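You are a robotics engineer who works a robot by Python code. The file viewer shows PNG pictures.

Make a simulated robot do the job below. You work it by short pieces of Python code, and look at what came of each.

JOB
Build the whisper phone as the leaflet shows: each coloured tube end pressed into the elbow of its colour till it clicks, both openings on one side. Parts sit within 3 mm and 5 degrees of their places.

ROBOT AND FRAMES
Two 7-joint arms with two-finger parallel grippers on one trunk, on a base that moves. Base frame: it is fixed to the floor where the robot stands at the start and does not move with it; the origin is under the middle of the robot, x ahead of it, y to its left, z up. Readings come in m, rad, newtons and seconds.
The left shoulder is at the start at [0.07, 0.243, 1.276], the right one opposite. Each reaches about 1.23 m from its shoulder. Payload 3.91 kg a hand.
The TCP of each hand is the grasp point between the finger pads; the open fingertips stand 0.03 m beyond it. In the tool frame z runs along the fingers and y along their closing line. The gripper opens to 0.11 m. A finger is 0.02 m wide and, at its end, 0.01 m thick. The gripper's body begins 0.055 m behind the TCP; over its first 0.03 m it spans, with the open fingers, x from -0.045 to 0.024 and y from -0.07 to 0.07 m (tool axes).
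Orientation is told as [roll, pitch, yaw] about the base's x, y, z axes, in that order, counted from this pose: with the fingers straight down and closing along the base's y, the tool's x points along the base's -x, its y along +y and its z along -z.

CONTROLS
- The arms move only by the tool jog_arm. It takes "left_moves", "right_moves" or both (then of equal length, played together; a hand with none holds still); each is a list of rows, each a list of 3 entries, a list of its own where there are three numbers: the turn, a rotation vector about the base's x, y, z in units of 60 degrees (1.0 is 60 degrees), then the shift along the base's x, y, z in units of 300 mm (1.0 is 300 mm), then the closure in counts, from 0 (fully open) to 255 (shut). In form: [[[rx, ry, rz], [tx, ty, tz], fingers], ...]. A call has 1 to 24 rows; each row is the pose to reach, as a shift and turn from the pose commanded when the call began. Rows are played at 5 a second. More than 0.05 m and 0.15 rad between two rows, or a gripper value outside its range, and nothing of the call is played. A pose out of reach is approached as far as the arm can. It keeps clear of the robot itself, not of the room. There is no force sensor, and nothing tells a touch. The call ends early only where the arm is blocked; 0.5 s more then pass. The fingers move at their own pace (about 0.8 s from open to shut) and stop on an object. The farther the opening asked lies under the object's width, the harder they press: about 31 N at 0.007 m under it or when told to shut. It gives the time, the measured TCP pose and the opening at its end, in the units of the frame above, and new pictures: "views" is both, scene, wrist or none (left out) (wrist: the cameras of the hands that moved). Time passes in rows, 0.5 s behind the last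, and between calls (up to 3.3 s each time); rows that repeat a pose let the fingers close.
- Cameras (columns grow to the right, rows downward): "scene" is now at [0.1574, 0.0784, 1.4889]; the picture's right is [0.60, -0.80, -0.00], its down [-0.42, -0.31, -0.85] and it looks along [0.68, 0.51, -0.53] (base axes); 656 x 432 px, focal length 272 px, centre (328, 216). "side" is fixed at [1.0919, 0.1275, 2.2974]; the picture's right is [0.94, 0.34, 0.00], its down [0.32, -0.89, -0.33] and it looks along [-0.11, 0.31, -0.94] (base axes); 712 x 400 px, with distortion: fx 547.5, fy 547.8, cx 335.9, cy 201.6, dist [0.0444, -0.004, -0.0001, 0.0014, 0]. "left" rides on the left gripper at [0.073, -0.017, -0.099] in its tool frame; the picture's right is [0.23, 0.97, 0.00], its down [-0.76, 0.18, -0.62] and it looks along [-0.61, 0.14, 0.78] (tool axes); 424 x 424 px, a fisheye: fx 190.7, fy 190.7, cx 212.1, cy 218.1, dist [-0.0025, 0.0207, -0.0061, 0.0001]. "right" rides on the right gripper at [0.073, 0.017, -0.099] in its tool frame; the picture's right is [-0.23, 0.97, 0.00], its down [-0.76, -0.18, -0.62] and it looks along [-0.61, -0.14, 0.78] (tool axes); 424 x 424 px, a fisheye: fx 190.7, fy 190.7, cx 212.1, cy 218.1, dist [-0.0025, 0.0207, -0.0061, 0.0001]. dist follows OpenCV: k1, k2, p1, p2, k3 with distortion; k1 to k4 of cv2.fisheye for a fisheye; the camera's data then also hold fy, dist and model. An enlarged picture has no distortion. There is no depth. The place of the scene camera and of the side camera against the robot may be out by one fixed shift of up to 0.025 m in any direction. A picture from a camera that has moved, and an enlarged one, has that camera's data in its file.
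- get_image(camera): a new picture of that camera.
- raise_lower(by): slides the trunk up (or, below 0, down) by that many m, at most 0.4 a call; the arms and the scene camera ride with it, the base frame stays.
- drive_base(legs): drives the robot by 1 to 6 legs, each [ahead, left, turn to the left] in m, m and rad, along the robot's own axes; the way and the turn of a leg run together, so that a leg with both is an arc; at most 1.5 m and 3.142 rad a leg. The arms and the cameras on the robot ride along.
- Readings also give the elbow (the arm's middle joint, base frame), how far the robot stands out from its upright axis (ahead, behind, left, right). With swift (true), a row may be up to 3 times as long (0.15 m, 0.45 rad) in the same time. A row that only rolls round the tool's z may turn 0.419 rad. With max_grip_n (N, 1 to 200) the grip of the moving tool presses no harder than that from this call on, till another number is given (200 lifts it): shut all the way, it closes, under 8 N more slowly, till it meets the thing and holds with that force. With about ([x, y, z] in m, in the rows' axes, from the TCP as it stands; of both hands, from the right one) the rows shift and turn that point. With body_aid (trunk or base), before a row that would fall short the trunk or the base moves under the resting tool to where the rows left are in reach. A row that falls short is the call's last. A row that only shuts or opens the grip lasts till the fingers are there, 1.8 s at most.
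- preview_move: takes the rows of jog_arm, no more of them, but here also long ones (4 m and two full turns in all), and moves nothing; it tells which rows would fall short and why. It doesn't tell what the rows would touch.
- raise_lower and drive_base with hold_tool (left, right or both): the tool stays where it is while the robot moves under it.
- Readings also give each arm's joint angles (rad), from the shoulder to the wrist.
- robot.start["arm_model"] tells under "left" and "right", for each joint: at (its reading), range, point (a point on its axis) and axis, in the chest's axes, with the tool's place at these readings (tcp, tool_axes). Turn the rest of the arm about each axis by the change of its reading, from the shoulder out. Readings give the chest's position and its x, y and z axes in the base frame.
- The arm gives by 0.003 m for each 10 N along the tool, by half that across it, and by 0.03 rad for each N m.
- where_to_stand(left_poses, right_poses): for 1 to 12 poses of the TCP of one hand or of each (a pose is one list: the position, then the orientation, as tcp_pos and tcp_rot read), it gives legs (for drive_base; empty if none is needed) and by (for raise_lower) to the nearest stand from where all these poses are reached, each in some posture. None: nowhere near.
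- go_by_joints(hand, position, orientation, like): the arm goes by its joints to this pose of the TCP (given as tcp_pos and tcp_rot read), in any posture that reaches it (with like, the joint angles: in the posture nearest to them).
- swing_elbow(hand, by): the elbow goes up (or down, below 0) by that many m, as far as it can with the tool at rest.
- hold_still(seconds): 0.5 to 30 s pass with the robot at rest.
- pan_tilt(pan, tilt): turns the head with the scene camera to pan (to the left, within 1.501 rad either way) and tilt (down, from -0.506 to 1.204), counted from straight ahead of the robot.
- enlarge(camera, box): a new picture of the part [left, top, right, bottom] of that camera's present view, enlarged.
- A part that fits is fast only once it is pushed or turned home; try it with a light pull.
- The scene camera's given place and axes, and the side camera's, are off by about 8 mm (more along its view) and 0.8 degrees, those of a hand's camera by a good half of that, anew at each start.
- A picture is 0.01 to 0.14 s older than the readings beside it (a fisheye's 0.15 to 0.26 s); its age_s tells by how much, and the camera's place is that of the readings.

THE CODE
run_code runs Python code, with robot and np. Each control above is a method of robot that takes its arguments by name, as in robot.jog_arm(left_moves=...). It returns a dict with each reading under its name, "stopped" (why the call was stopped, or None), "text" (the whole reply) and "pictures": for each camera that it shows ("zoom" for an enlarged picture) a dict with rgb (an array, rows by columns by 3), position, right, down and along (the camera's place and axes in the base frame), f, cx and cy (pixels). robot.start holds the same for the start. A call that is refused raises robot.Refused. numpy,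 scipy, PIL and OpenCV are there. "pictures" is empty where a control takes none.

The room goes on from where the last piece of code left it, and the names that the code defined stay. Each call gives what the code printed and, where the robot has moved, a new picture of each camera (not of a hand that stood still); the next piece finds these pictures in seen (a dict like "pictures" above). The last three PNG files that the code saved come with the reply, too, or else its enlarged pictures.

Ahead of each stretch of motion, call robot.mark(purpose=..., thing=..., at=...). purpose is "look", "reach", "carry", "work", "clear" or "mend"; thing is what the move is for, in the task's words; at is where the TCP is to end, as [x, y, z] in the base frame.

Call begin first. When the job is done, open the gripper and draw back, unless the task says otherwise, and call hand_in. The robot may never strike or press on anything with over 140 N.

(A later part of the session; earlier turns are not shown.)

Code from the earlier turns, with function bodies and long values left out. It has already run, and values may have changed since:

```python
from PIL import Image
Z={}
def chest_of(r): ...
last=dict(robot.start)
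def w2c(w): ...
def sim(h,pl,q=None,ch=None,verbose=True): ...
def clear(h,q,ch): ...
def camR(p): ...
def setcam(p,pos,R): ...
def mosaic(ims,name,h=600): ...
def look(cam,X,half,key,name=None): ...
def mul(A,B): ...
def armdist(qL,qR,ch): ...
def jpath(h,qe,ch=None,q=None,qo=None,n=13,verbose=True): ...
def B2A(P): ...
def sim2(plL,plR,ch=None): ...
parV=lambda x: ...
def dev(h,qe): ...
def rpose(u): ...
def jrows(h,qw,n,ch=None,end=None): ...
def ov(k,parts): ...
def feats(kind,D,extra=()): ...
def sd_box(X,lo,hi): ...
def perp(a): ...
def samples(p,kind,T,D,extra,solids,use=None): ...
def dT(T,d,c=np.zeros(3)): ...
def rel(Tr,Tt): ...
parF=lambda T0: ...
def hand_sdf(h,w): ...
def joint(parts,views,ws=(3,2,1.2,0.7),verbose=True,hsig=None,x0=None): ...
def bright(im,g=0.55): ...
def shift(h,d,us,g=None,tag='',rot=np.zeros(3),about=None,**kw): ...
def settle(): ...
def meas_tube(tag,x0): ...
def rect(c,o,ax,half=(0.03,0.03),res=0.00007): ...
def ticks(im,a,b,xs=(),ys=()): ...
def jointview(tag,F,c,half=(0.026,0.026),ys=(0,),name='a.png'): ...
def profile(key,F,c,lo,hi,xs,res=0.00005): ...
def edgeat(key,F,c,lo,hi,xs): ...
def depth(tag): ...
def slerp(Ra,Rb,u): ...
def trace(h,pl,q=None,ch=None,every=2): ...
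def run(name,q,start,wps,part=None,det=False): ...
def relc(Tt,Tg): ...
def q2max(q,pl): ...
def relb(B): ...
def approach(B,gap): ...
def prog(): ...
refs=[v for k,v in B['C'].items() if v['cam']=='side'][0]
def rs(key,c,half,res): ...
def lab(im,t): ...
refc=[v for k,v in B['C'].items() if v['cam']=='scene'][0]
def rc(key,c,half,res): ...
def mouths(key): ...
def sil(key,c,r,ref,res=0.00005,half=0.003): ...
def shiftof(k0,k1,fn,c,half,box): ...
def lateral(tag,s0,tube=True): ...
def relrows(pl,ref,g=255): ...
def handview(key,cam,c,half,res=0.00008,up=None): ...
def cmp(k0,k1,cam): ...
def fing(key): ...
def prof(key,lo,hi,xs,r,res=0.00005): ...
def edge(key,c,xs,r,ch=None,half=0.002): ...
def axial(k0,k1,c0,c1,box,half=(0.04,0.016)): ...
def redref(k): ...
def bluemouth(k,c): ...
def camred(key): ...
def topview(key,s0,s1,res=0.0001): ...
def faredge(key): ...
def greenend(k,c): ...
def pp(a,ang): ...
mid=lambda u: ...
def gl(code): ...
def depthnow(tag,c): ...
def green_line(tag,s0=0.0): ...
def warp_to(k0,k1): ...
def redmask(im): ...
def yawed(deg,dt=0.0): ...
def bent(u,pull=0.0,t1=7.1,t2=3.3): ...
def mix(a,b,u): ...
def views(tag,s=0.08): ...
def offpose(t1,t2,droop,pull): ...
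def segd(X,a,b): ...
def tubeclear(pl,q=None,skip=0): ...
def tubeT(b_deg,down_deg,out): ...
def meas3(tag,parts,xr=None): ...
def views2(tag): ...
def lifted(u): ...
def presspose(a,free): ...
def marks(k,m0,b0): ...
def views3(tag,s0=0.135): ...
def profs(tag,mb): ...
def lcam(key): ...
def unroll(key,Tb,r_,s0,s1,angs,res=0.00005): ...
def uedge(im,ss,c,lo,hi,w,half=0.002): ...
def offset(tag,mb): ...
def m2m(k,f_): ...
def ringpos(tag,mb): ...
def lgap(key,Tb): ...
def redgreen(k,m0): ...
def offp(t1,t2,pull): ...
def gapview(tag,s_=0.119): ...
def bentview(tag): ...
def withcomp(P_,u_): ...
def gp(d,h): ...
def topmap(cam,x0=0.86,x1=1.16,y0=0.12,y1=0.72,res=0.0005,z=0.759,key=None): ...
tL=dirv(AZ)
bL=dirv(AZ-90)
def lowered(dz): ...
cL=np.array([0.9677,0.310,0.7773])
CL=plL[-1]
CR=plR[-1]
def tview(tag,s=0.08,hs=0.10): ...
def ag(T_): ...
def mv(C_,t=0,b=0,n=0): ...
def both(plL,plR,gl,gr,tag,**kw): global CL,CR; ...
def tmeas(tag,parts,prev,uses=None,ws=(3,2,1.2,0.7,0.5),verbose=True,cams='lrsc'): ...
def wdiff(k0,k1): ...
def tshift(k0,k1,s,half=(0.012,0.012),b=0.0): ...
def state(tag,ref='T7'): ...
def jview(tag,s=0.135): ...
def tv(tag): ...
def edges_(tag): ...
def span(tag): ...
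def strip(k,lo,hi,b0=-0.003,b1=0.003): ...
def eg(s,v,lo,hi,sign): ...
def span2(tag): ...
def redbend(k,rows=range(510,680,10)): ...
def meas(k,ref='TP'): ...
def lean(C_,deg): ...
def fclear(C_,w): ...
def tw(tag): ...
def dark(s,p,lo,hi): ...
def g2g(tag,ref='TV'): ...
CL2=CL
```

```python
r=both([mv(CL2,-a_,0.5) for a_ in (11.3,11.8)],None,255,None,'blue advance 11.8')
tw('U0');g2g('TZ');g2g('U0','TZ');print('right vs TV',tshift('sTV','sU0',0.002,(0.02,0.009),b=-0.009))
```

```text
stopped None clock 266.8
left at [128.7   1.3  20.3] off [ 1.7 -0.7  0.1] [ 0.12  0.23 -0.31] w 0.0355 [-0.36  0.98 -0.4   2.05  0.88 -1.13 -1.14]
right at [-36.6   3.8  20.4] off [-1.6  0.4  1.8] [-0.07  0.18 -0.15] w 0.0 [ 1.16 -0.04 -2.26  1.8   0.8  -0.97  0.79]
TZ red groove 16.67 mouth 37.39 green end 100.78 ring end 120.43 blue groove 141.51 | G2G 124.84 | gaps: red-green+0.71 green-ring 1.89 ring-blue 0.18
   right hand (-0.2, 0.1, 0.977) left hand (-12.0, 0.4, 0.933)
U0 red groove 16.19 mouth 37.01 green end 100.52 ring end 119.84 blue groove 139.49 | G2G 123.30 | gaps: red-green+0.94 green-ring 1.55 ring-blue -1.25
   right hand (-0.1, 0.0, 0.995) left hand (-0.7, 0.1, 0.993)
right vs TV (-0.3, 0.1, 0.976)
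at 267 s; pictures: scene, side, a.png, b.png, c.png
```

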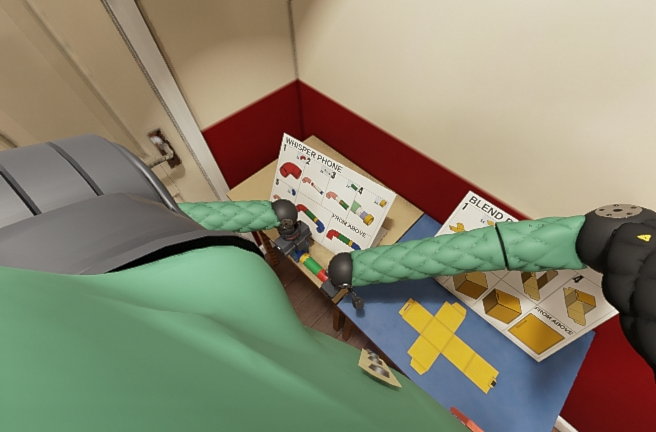

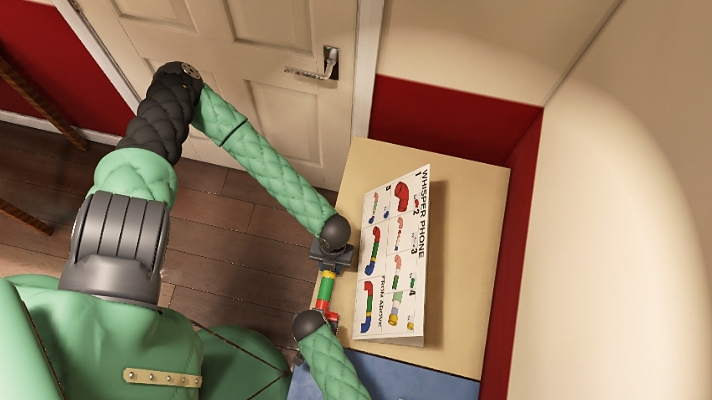

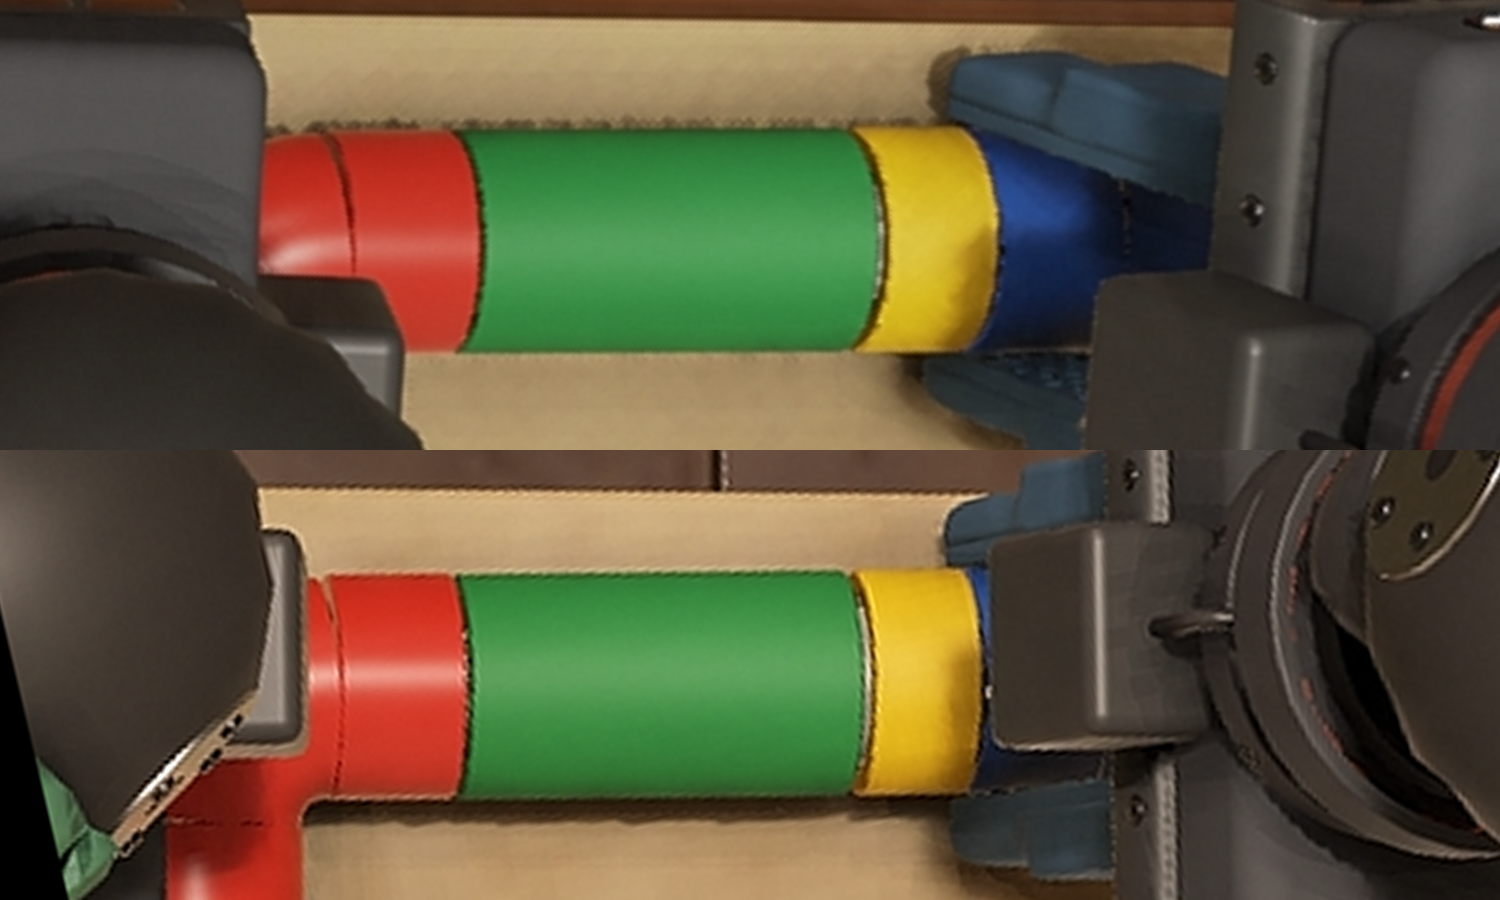

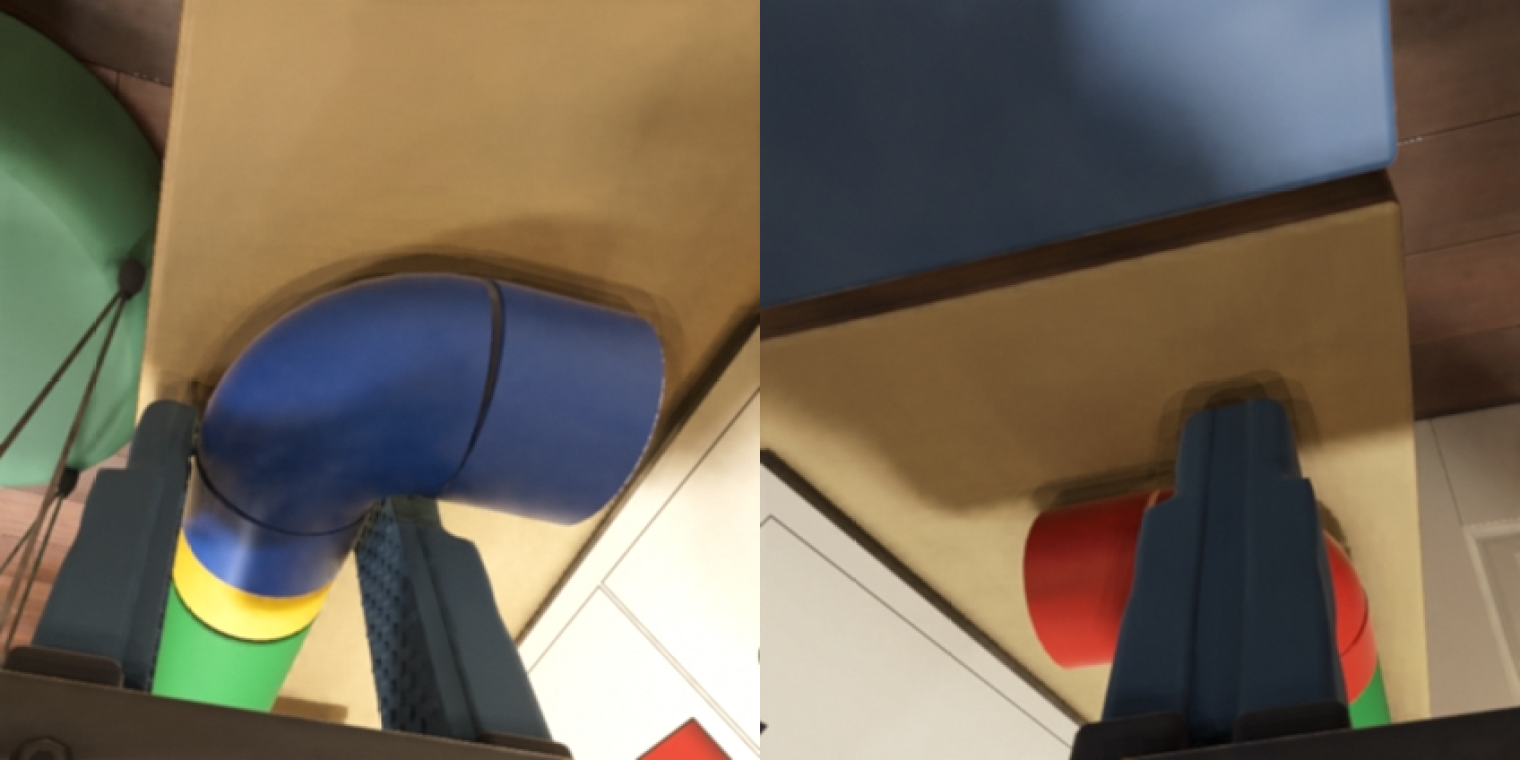

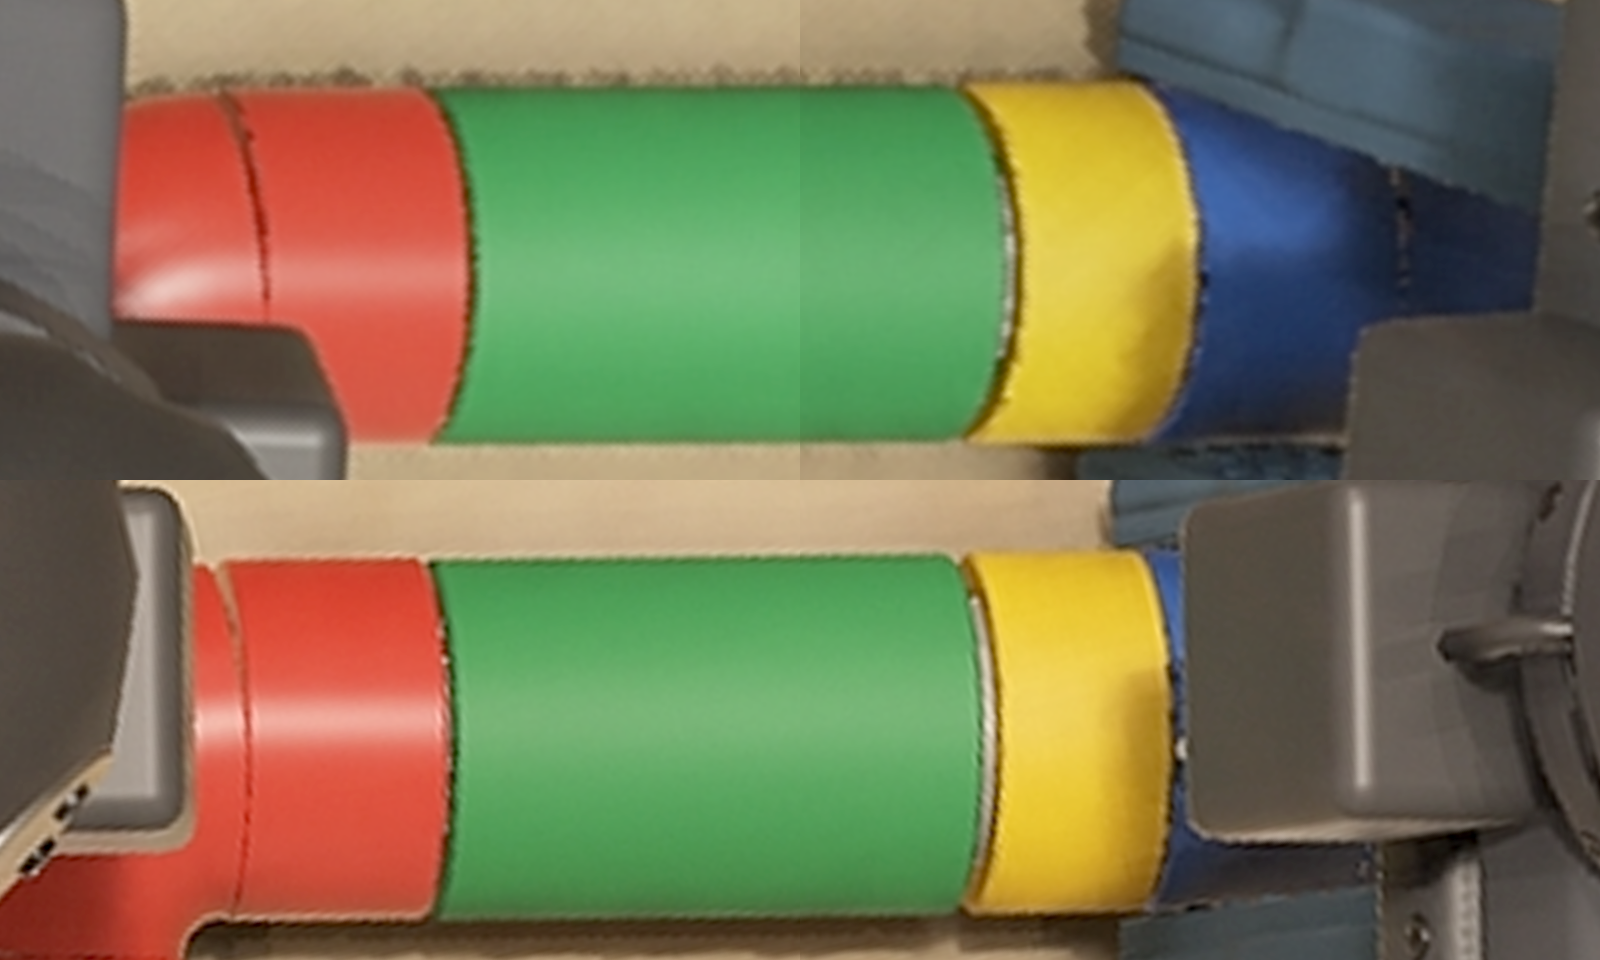

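```python
def r2m(tag,ref='TZ'):
    s,p,_=strip('ck'+tag,5,70,-0.004,0.004);rm=eg(s,p[:,0]-p[:,1],30,55,-1);rg=dark(s,p[:,0],rm-22,rm-18)
    s,p,im=strip('cj'+tag,85,158,-0.004,0.004);ge=eg(s,p[:,1]-p[:,0],95,116,-1);re=eg(s,p[:,0]-p[:,2],ge+15,ge+24,-1)
    print(tag,'red groove %.2f mouth %.2f green end %.2f ring end %.2f | ring-groove %.2f ring-mouth %.2f green-mouth %.2f'%(rg,rm,ge,re,re-rg,re-rm,ge-rm),'| right',tshift('sTV','s'+tag,0.002,(0.02,0.009),b=-0.009)[:2],'left',tshift('s'+ref,'s'+tag,0.132,(0.02,0.009),b=-0.007)[:2])
r=both([mv(CL2,-a_,0.5) for a_ in (12.3,12.8)],None,255,None,'blue advance 12.8')
tw('U1')
for k in ('TY','TZ','U0','U1'): r2m(k)
```

```text
stopped None clock 267.5
left at [126.1   0.8  20.5] off [ 0.  -1.2  0.3] [ 0.18  0.4  -0.33] w 0.0355 [-0.35  0.98 -0.4   2.05  0.87 -1.14 -1.13]
right at [-37.8   2.6  19.1] off [-2.8 -0.7  0.5] [-0.07  0.18 -0.15] w 0.0 [ 1.16 -0.04 -2.26  1.8   0.8  -0.97  0.79]
TY red groove 17.61 mouth 38.40 green end 101.78 ring end 121.41 | ring-groove 103.80 ring-mouth 83.01 green-mouth 63.38 | right (0.0, 0.1) left (1.5, -0.9)
TZ red groove 16.72 mouth 37.41 green end 100.76 ring end 120.41 | ring-groove 103.68 ring-mouth 83.00 green-mouth 63.35 | right (-0.2, 0.1) left (0.0, 0.0)
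U0 red groove 16.23 mouth 37.04 green end 100.48 ring end 119.80 | ring-groove 103.57 ring-mouth 82.76 green-mouth 63.45 | right (-0.3, 0.1) left (-0.7, 0.2)
U1 red groove 15.62 mouth 36.42 green end 100.16 ring end 118.36 | ring-groove 102.75 ring-mouth 81.95 green-mouth 63.74 | right (-0.5, 0.3) left (-2.8, 0.1)
at 268 s; pictures: scene, side, a.png, b.png, c.png
```

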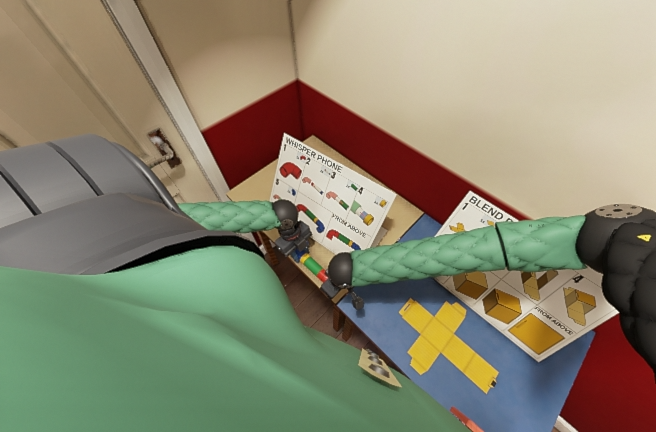

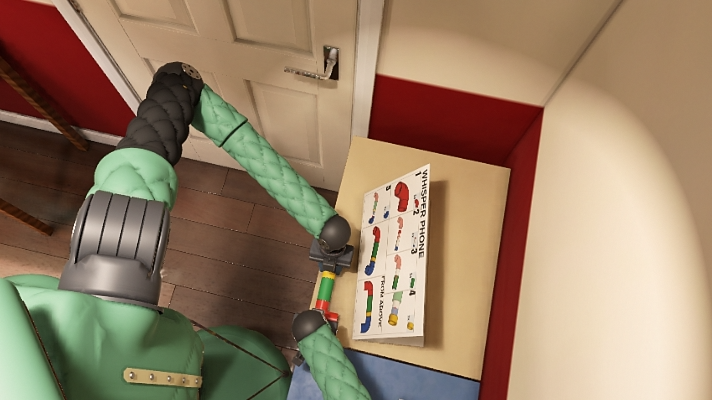

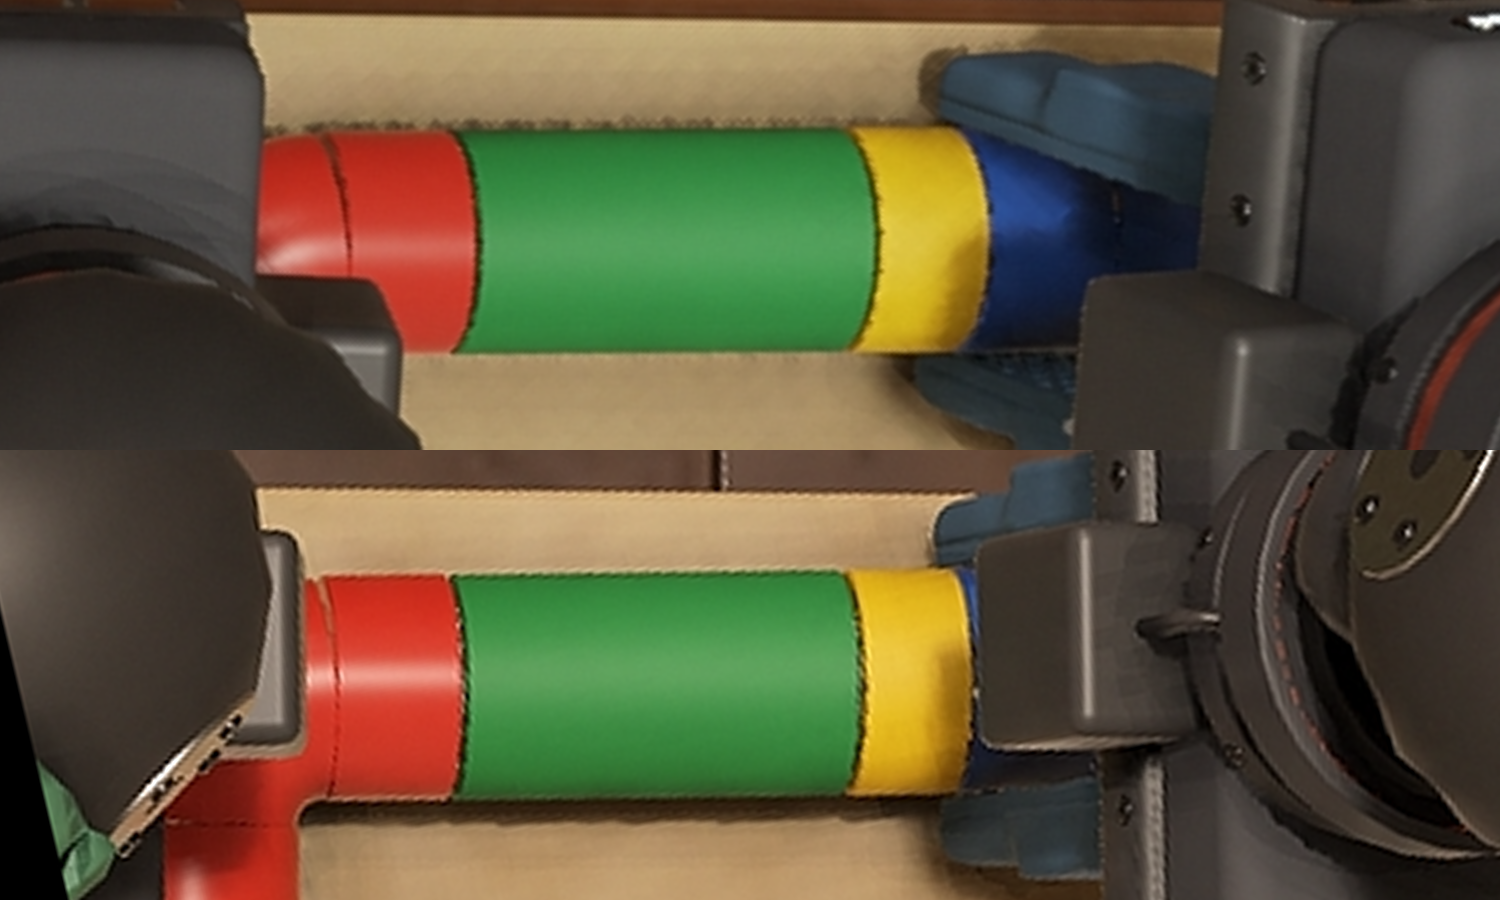

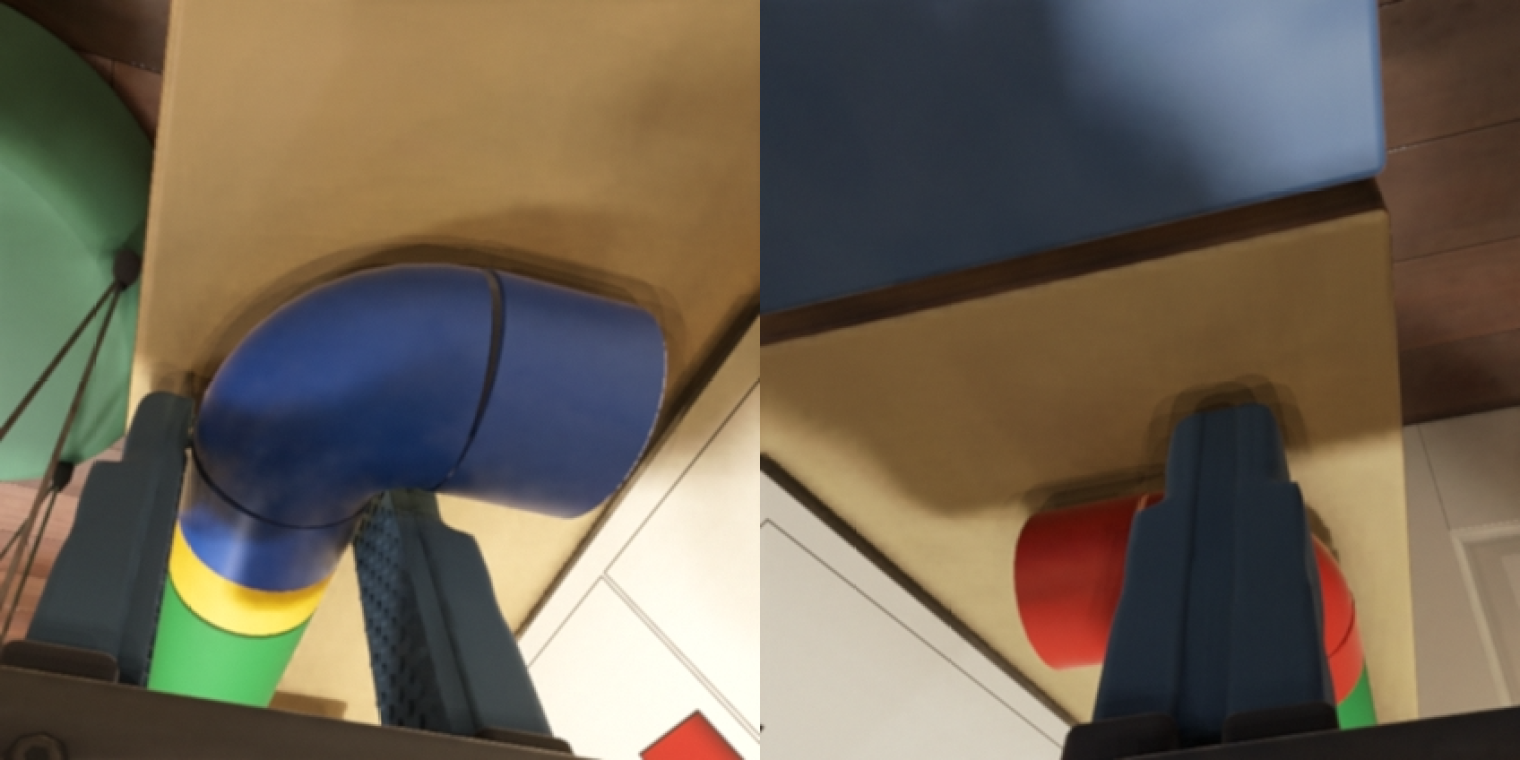

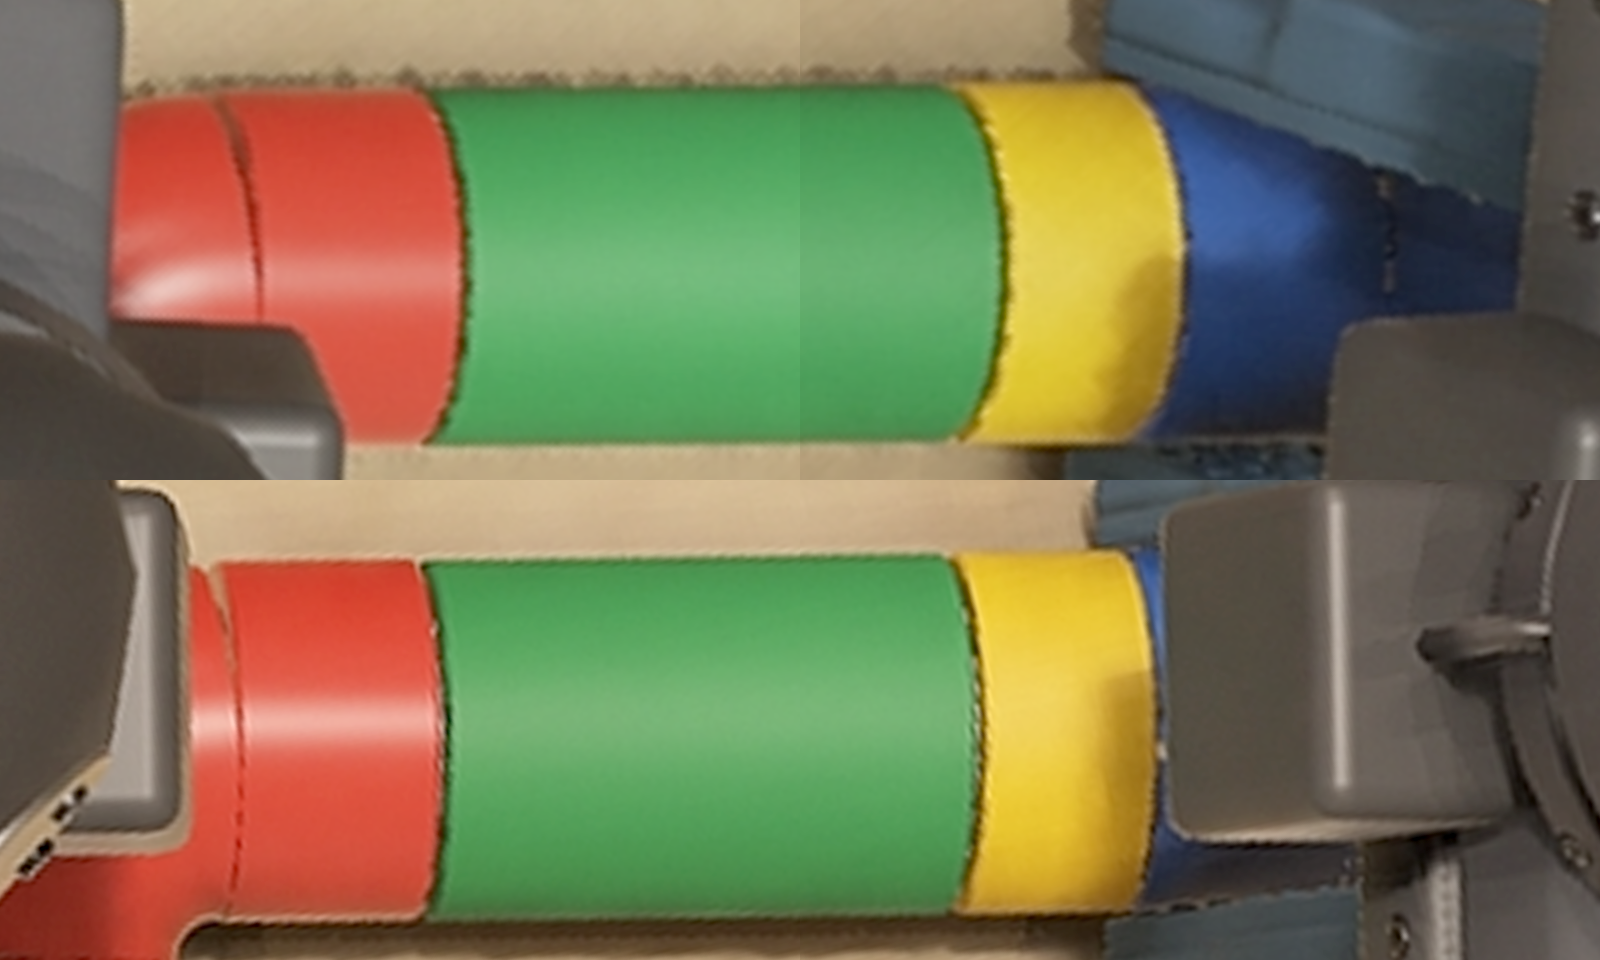

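```python
robot.mark(purpose='work',thing='light pull to check both clicks',at=mv(CL2,-7,0.5)[0].tolist())
r=both([mv(CL2,-a_,0.5) for a_ in (12.0,11,9.7,8.3,7.2)],None,255,None,'drag back')
tw('U2')
for k in ('U0','U1','U2'): r2m(k)
g2g('U1');g2g('U2')
```

```text
stopped None clock 268.8
left at [132.4   0.7  20. ] off [ 0.8 -1.3 -0.2] [ 0.07  0.29 -0.36] w 0.0355 [-0.36  0.99 -0.4   2.04  0.89 -1.13 -1.14]
right at [-36.5   2.7  19.9] off [-1.5 -0.7  1.3] [-0.07  0.24 -0.1 ] w 0.0 [ 1.16 -0.04 -2.26  1.8   0.8  -0.97  0.79]
U0 red groove 16.23 mouth 37.04 green end 100.48 ring end 119.80 | ring-groove 103.57 ring-mouth 82.76 green-mouth 63.45 | right (-0.3, 0.1) left (-0.7, 0.2)
U1 red groove 15.62 mouth 36.42 green end 100.16 ring end 118.36 | ring-groove 102.75 ring-mouth 81.95 green-mouth 63.74 | right (-0.5, 0.3) left (-2.8, 0.1)
U2 red groove 21.10 mouth 41.96 green end 105.58 ring end 123.76 | ring-groove 102.66 ring-mouth 81.80 green-mouth 63.61 | right (0.0, 0.1) left (3.2, 0.1)
U1 red groove 15.54 mouth 36.40 green end 100.20 ring end 118.41 blue groove 139.45 | G2G 123.91 | gaps: red-green+1.27 green-ring 0.45 ring-blue 0.14
   right hand (-0.5, 0.3, 0.972) left hand (-4.7, 27.0, 0.339)
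U2 red groove 21.01 mouth 41.94 green end 105.62 ring end 123.82 blue groove 144.76 | G2G 123.75 | gaps: red-green+1.21 green-ring 0.44 ring-blue 0.05
   right hand (0.0, 0.1, 0.992) left hand (-9.1, 0.5, 0.986)
at 269 s; pictures: scene, left, side, a.png, b.png, c.png
```

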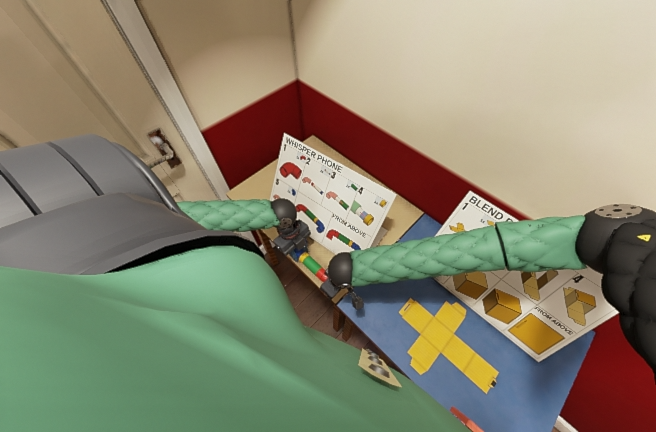

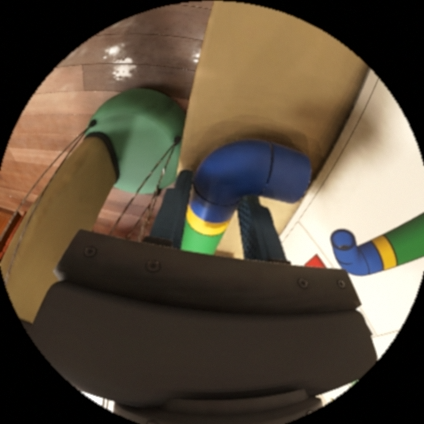

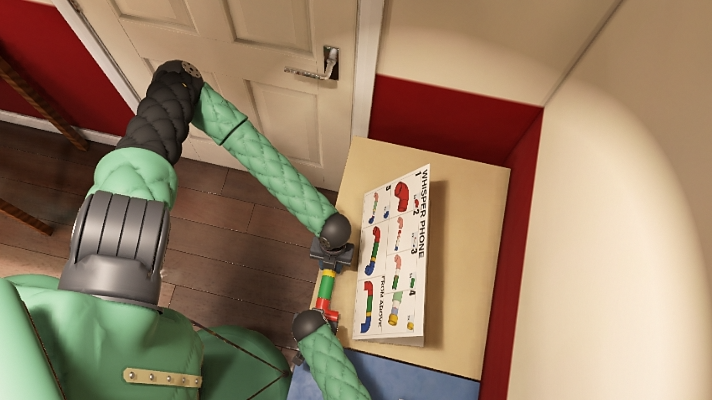

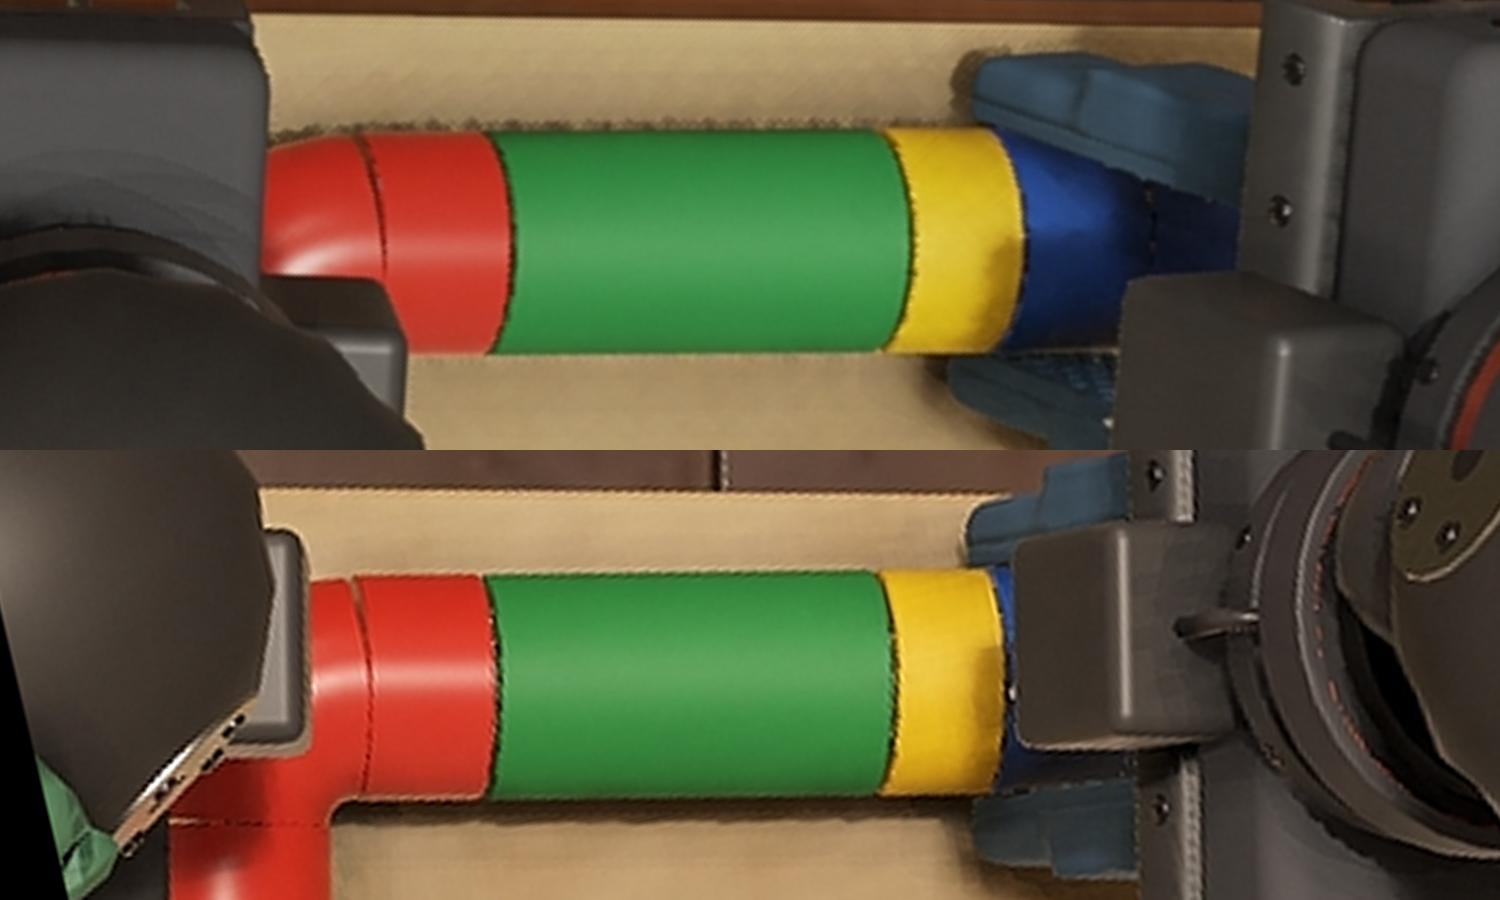

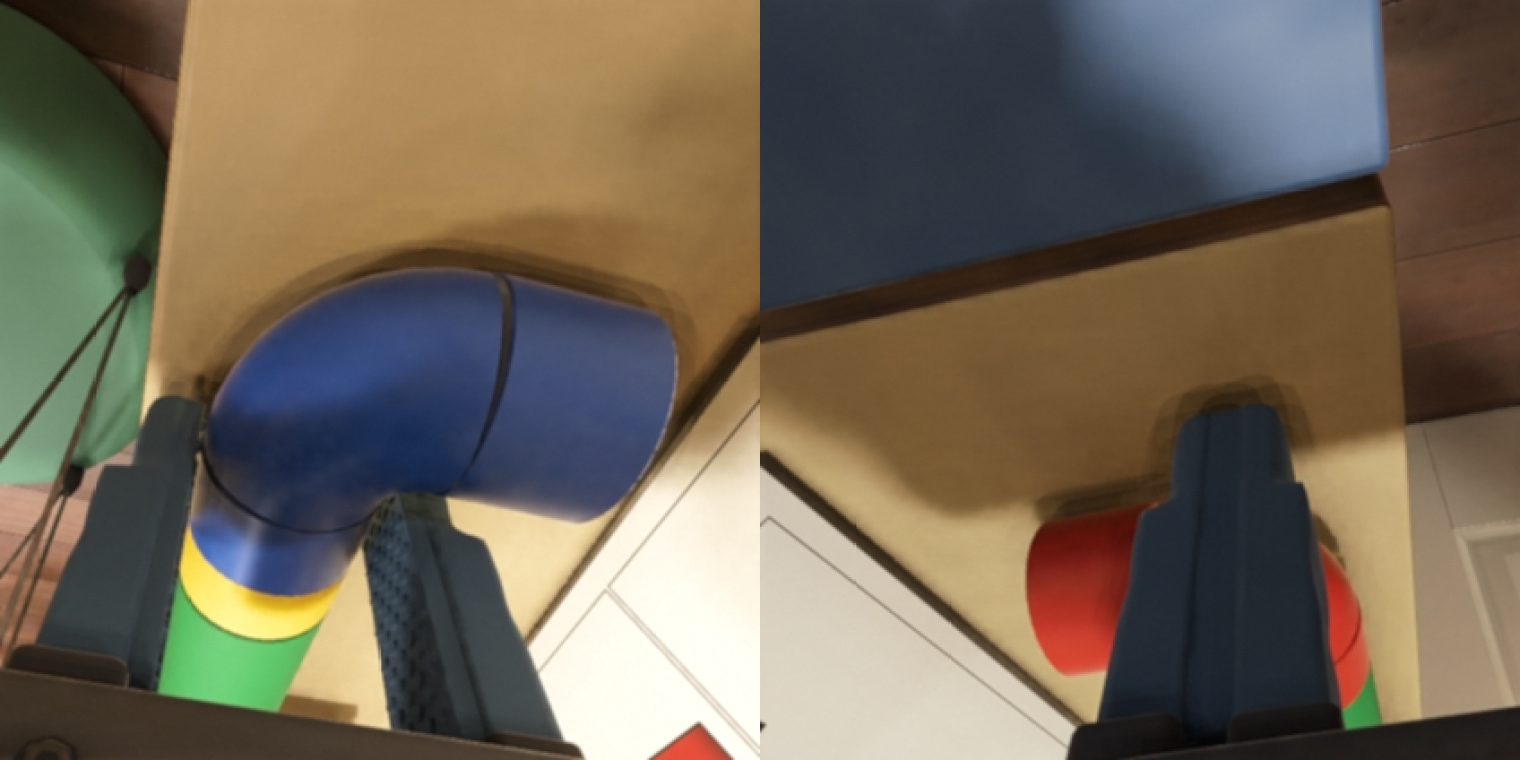

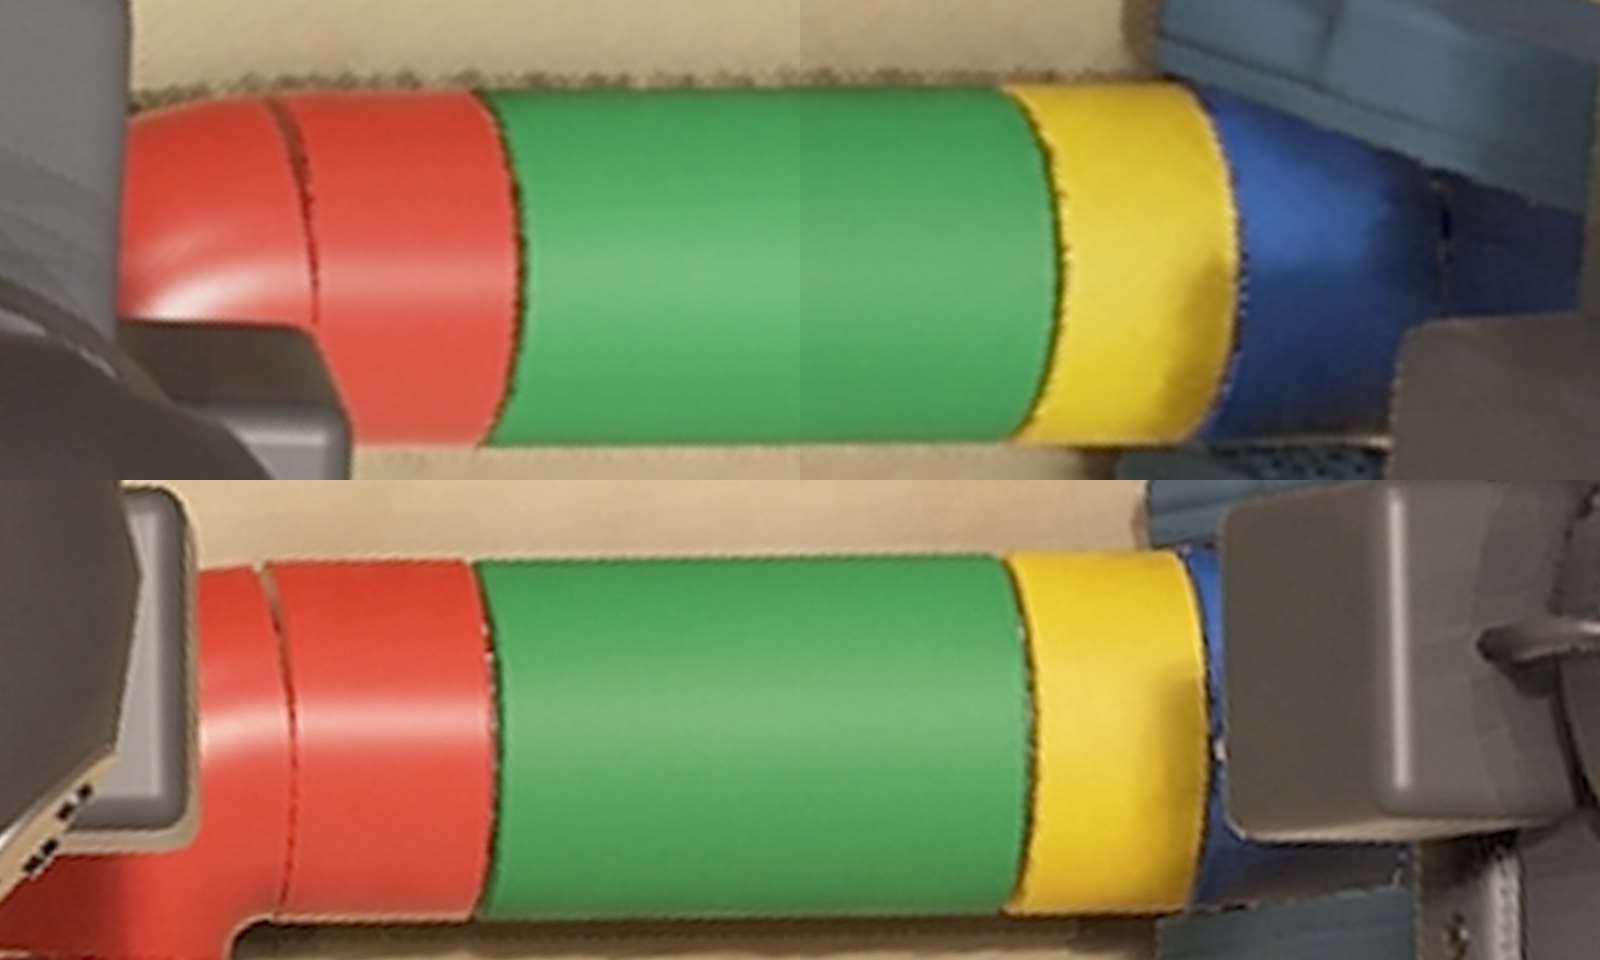

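```python
print('now',{h:clear(h,np.array(last[h+'_joint angles']),chest_of(last)) for h in ('left','right')})
keyL=[(0,0,0,47),(0,0,10,47),(0,0,28,47),(1,-1,52,50),(3,-8,80,80),(5,-20,105,110),(6,-30,120,110),(6,-33,124,110)]
keyR=[(0,0,0,0),(-2,0,10,0),(-4,0,28,0),(-6,-1,52,20),(-8,-8,80,60),(-10,-20,105,110),(-11,-30,120,110),(-11,-33,124,110)]
plL=[mv(CL,t,b,n) for t,b,n,w in keyL];gL=[w2c(w*1e-3) for *_,w in keyL]
plR=[mv(CR,t,b,n) for t,b,n,w in keyR];gR=[w2c(w*1e-3) for *_,w in keyR]
sim('left',plL);sim('right',plR)
pv=robot.preview_move(left_moves=[[x[0],x[1],int(g)] for x,g in zip(relrows(plL,CL),gL)],right_moves=[[x[0],x[1],int(g)] for x,g in zip(relrows(plR,CR),gR)]);print(pv['text'][:400])
```

```text
now {'left': {'leaf': (0.1, 0.034), 'lwall': (0.156, 0.346), 'fwall': (0.418, 0.406), 'handle': (0.206, 0.333), 'table': (0.11, 0.011), 'leaf2': (0.4, 0.352)}, 'right': {'leaf': (0.123, 0.052), 'lwall': (0.637, 0.621), 'fwall': (0.115, 0.403), 'handle': (0.591, 0.587), 'table': (0.11, 0.01), 'leaf2': (0.164, 0.238)}}
sim left 8 rows q [-0.54  1.21 -0.21  2.27  1.01 -1.11 -1.01] err 0.0 elb [0.496 0.694 1.288] sw 95.3 {'leaf': (0.094, 0.029), 'lwall': (0.097, 0.338), 'fwall': (0.413, 0.401), 'handle': (0.203, 0.299), 'table': (0.105, 0.007), 'leaf2': (0.398, 0.35)}
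sim right 8 rows q [ 1.29 -0.04 -2.17  2.02  0.88 -1.1   0.87] err 0.0 elb [ 1.296 -0.066  1.306] sw 95.9 {'leaf': (0.117, 0.048), 'lwall': (0.632, 0.607), 'fwall': (0.089, 0.4), 'handle': (0.586, 0.572), 'table': (0.106, 0.006), 'leaf2': (0.164, 0.235)}
every row is in reach
at 269 s; pictures: scene, side
```

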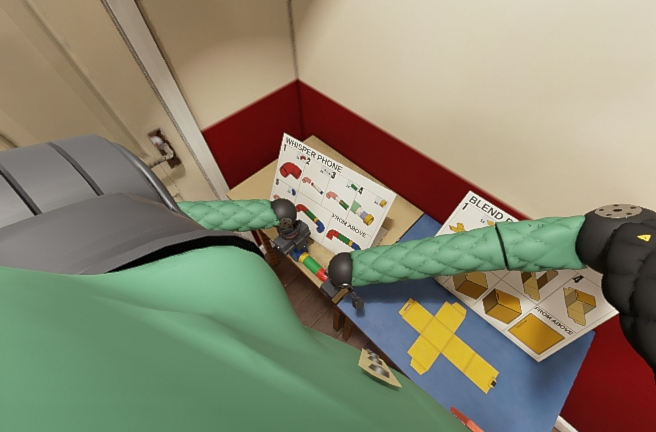

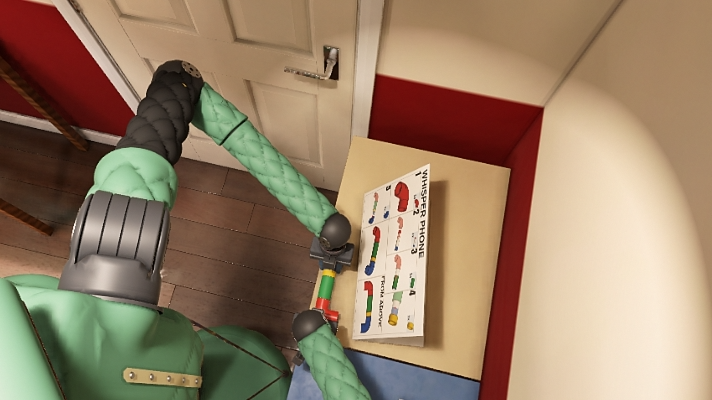

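```python
keyL=[(0,0,0,47),(0,0,10,47),(0,0,28,47),(0,-1,52,50),(0,-5,80,70),(-1,-12,102,100),(-2,-17,114,110),(-2,-18,116,110)]
keyR=[(0,0,0,0),(-2,0,10,0),(-4,0,28,0),(-6,-1,52,20),(-8,-6,80,60),(-10,-15,102,100),(-11,-22,114,110),(-11,-24,116,110)]
plL=[mv(CL,t,b,n) for t,b,n,w in keyL];gL=[w2c(w*1e-3) for *_,w in keyL]
plR=[mv(CR,t,b,n) for t,b,n,w in keyR];gR=[w2c(w*1e-3) for *_,w in keyR]
sim('left',plL);sim('right',plR)
robot.mark(purpose='clear',thing='finished whisper phone',at=plL[-1][0].tolist())
r=both(plL,plR,gL,gR,'clear')
print({h:clear(h,np.array(last[h+'_joint angles']),chest_of(last)) for h in ('left','right')})
tw('U3');r2m('U2');r2m('U3');g2g('U3')
look('left',cL+tL*0.12+bL*0.015,0.085,'lU3w');look('right',cL+tL*0.04+bL*0.015,0.085,'rU3w')
mosaic([Z['lU3w']['rgb'],Z['rU3w']['rgb']],'b.png',760)
look('scene',cL+tL*0.08+bL*0.02,0.13,'cU3w');look('side',cL+tL*0.08+bL*0.02,0.13,'sU3w')
Image.fromarray(np.vstack([np.rot90(rect(setcam(Z[k],ref['position'],camR(ref)),cL+tL*0.08+bL*0.018,tL,(0.055,0.12),res=0.00016)[0],-1) for k,ref in (('cU3w',refc),('sU3w',refs))])).save('a.png')
```

```text
sim left 8 rows q [-0.46  1.16 -0.26  2.25  0.99 -1.16 -1.02] err 0.0 elb [0.501 0.683 1.259] sw 90.4 {'leaf': (0.094, 0.029), 'lwall': (0.108, 0.344), 'fwall': (0.413, 0.401), 'handle': (0.203, 0.31), 'table': (0.105, 0.007), 'leaf2': (0.398, 0.35)}
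sim right 8 rows q [ 1.28 -0.03 -2.18  2.    0.88 -1.09  0.85] err 0.0 elb [ 1.297 -0.07   1.305] sw 96.5 {'leaf': (0.117, 0.048), 'lwall': (0.632, 0.608), 'fwall': (0.088, 0.4), 'handle': (0.587, 0.573), 'table': (0.106, 0.006), 'leaf2': (0.164, 0.235)}
stopped None clock 271.1
left at [131.5 -16.  135.2] off [ 1.8  0.  -1. ] [-0.04  0.17 -0.27] w 0.1098 [-0.48  1.17 -0.25  2.27  0.98 -1.15 -1.  ]
right at [-47.6 -19.5 136.9] off [-1.5  1.2  2.3] [-0.01  0.35 -0.14] w 0.1099 [ 1.29 -0.02 -2.18  2.03  0.86 -1.1   0.88]
{'left': {'leaf': (0.174, 0.107), 'lwall': (0.106, 0.349), 'fwall': (0.437, 0.425), 'handle': (0.232, 0.312), 'table': (0.226, 0.127), 'leaf2': (0.447, 0.384)}, 'right': {'leaf': (0.205, 0.133), 'lwall': (0.65, 0.615), 'fwall': (0.088, 0.43), 'handle': (0.594, 0.579), 'table': (0.227, 0.128), 'leaf2': (0.209, 0.287)}}
U2 red groove 21.10 mouth 41.96 green end 105.58 ring end 123.76 | ring-groove 102.66 ring-mouth 81.80 green-mouth 63.61 | right (0.0, 0.1) left (3.2, 0.1)
U3 red groove 21.77 mouth 42.10 green end 105.77 ring end 124.04 | ring-groove 102.27 ring-mouth 81.94 green-mouth 63.67 | right (-7.8, 29.1) left (12.0, 24.1)
U3 red groove 21.77 mouth 42.06 green end 105.82 ring end 124.07 blue groove 144.89 | G2G 123.12 | gaps: red-green+0.64 green-ring 0.50 ring-blue -0.08
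   right hand (-7.8, 29.1, 0.484) left hand (3.3, 24.2, 0.148)
at 271 s; pictures: scene, right, left, side, c.png, b.png, a.png
```

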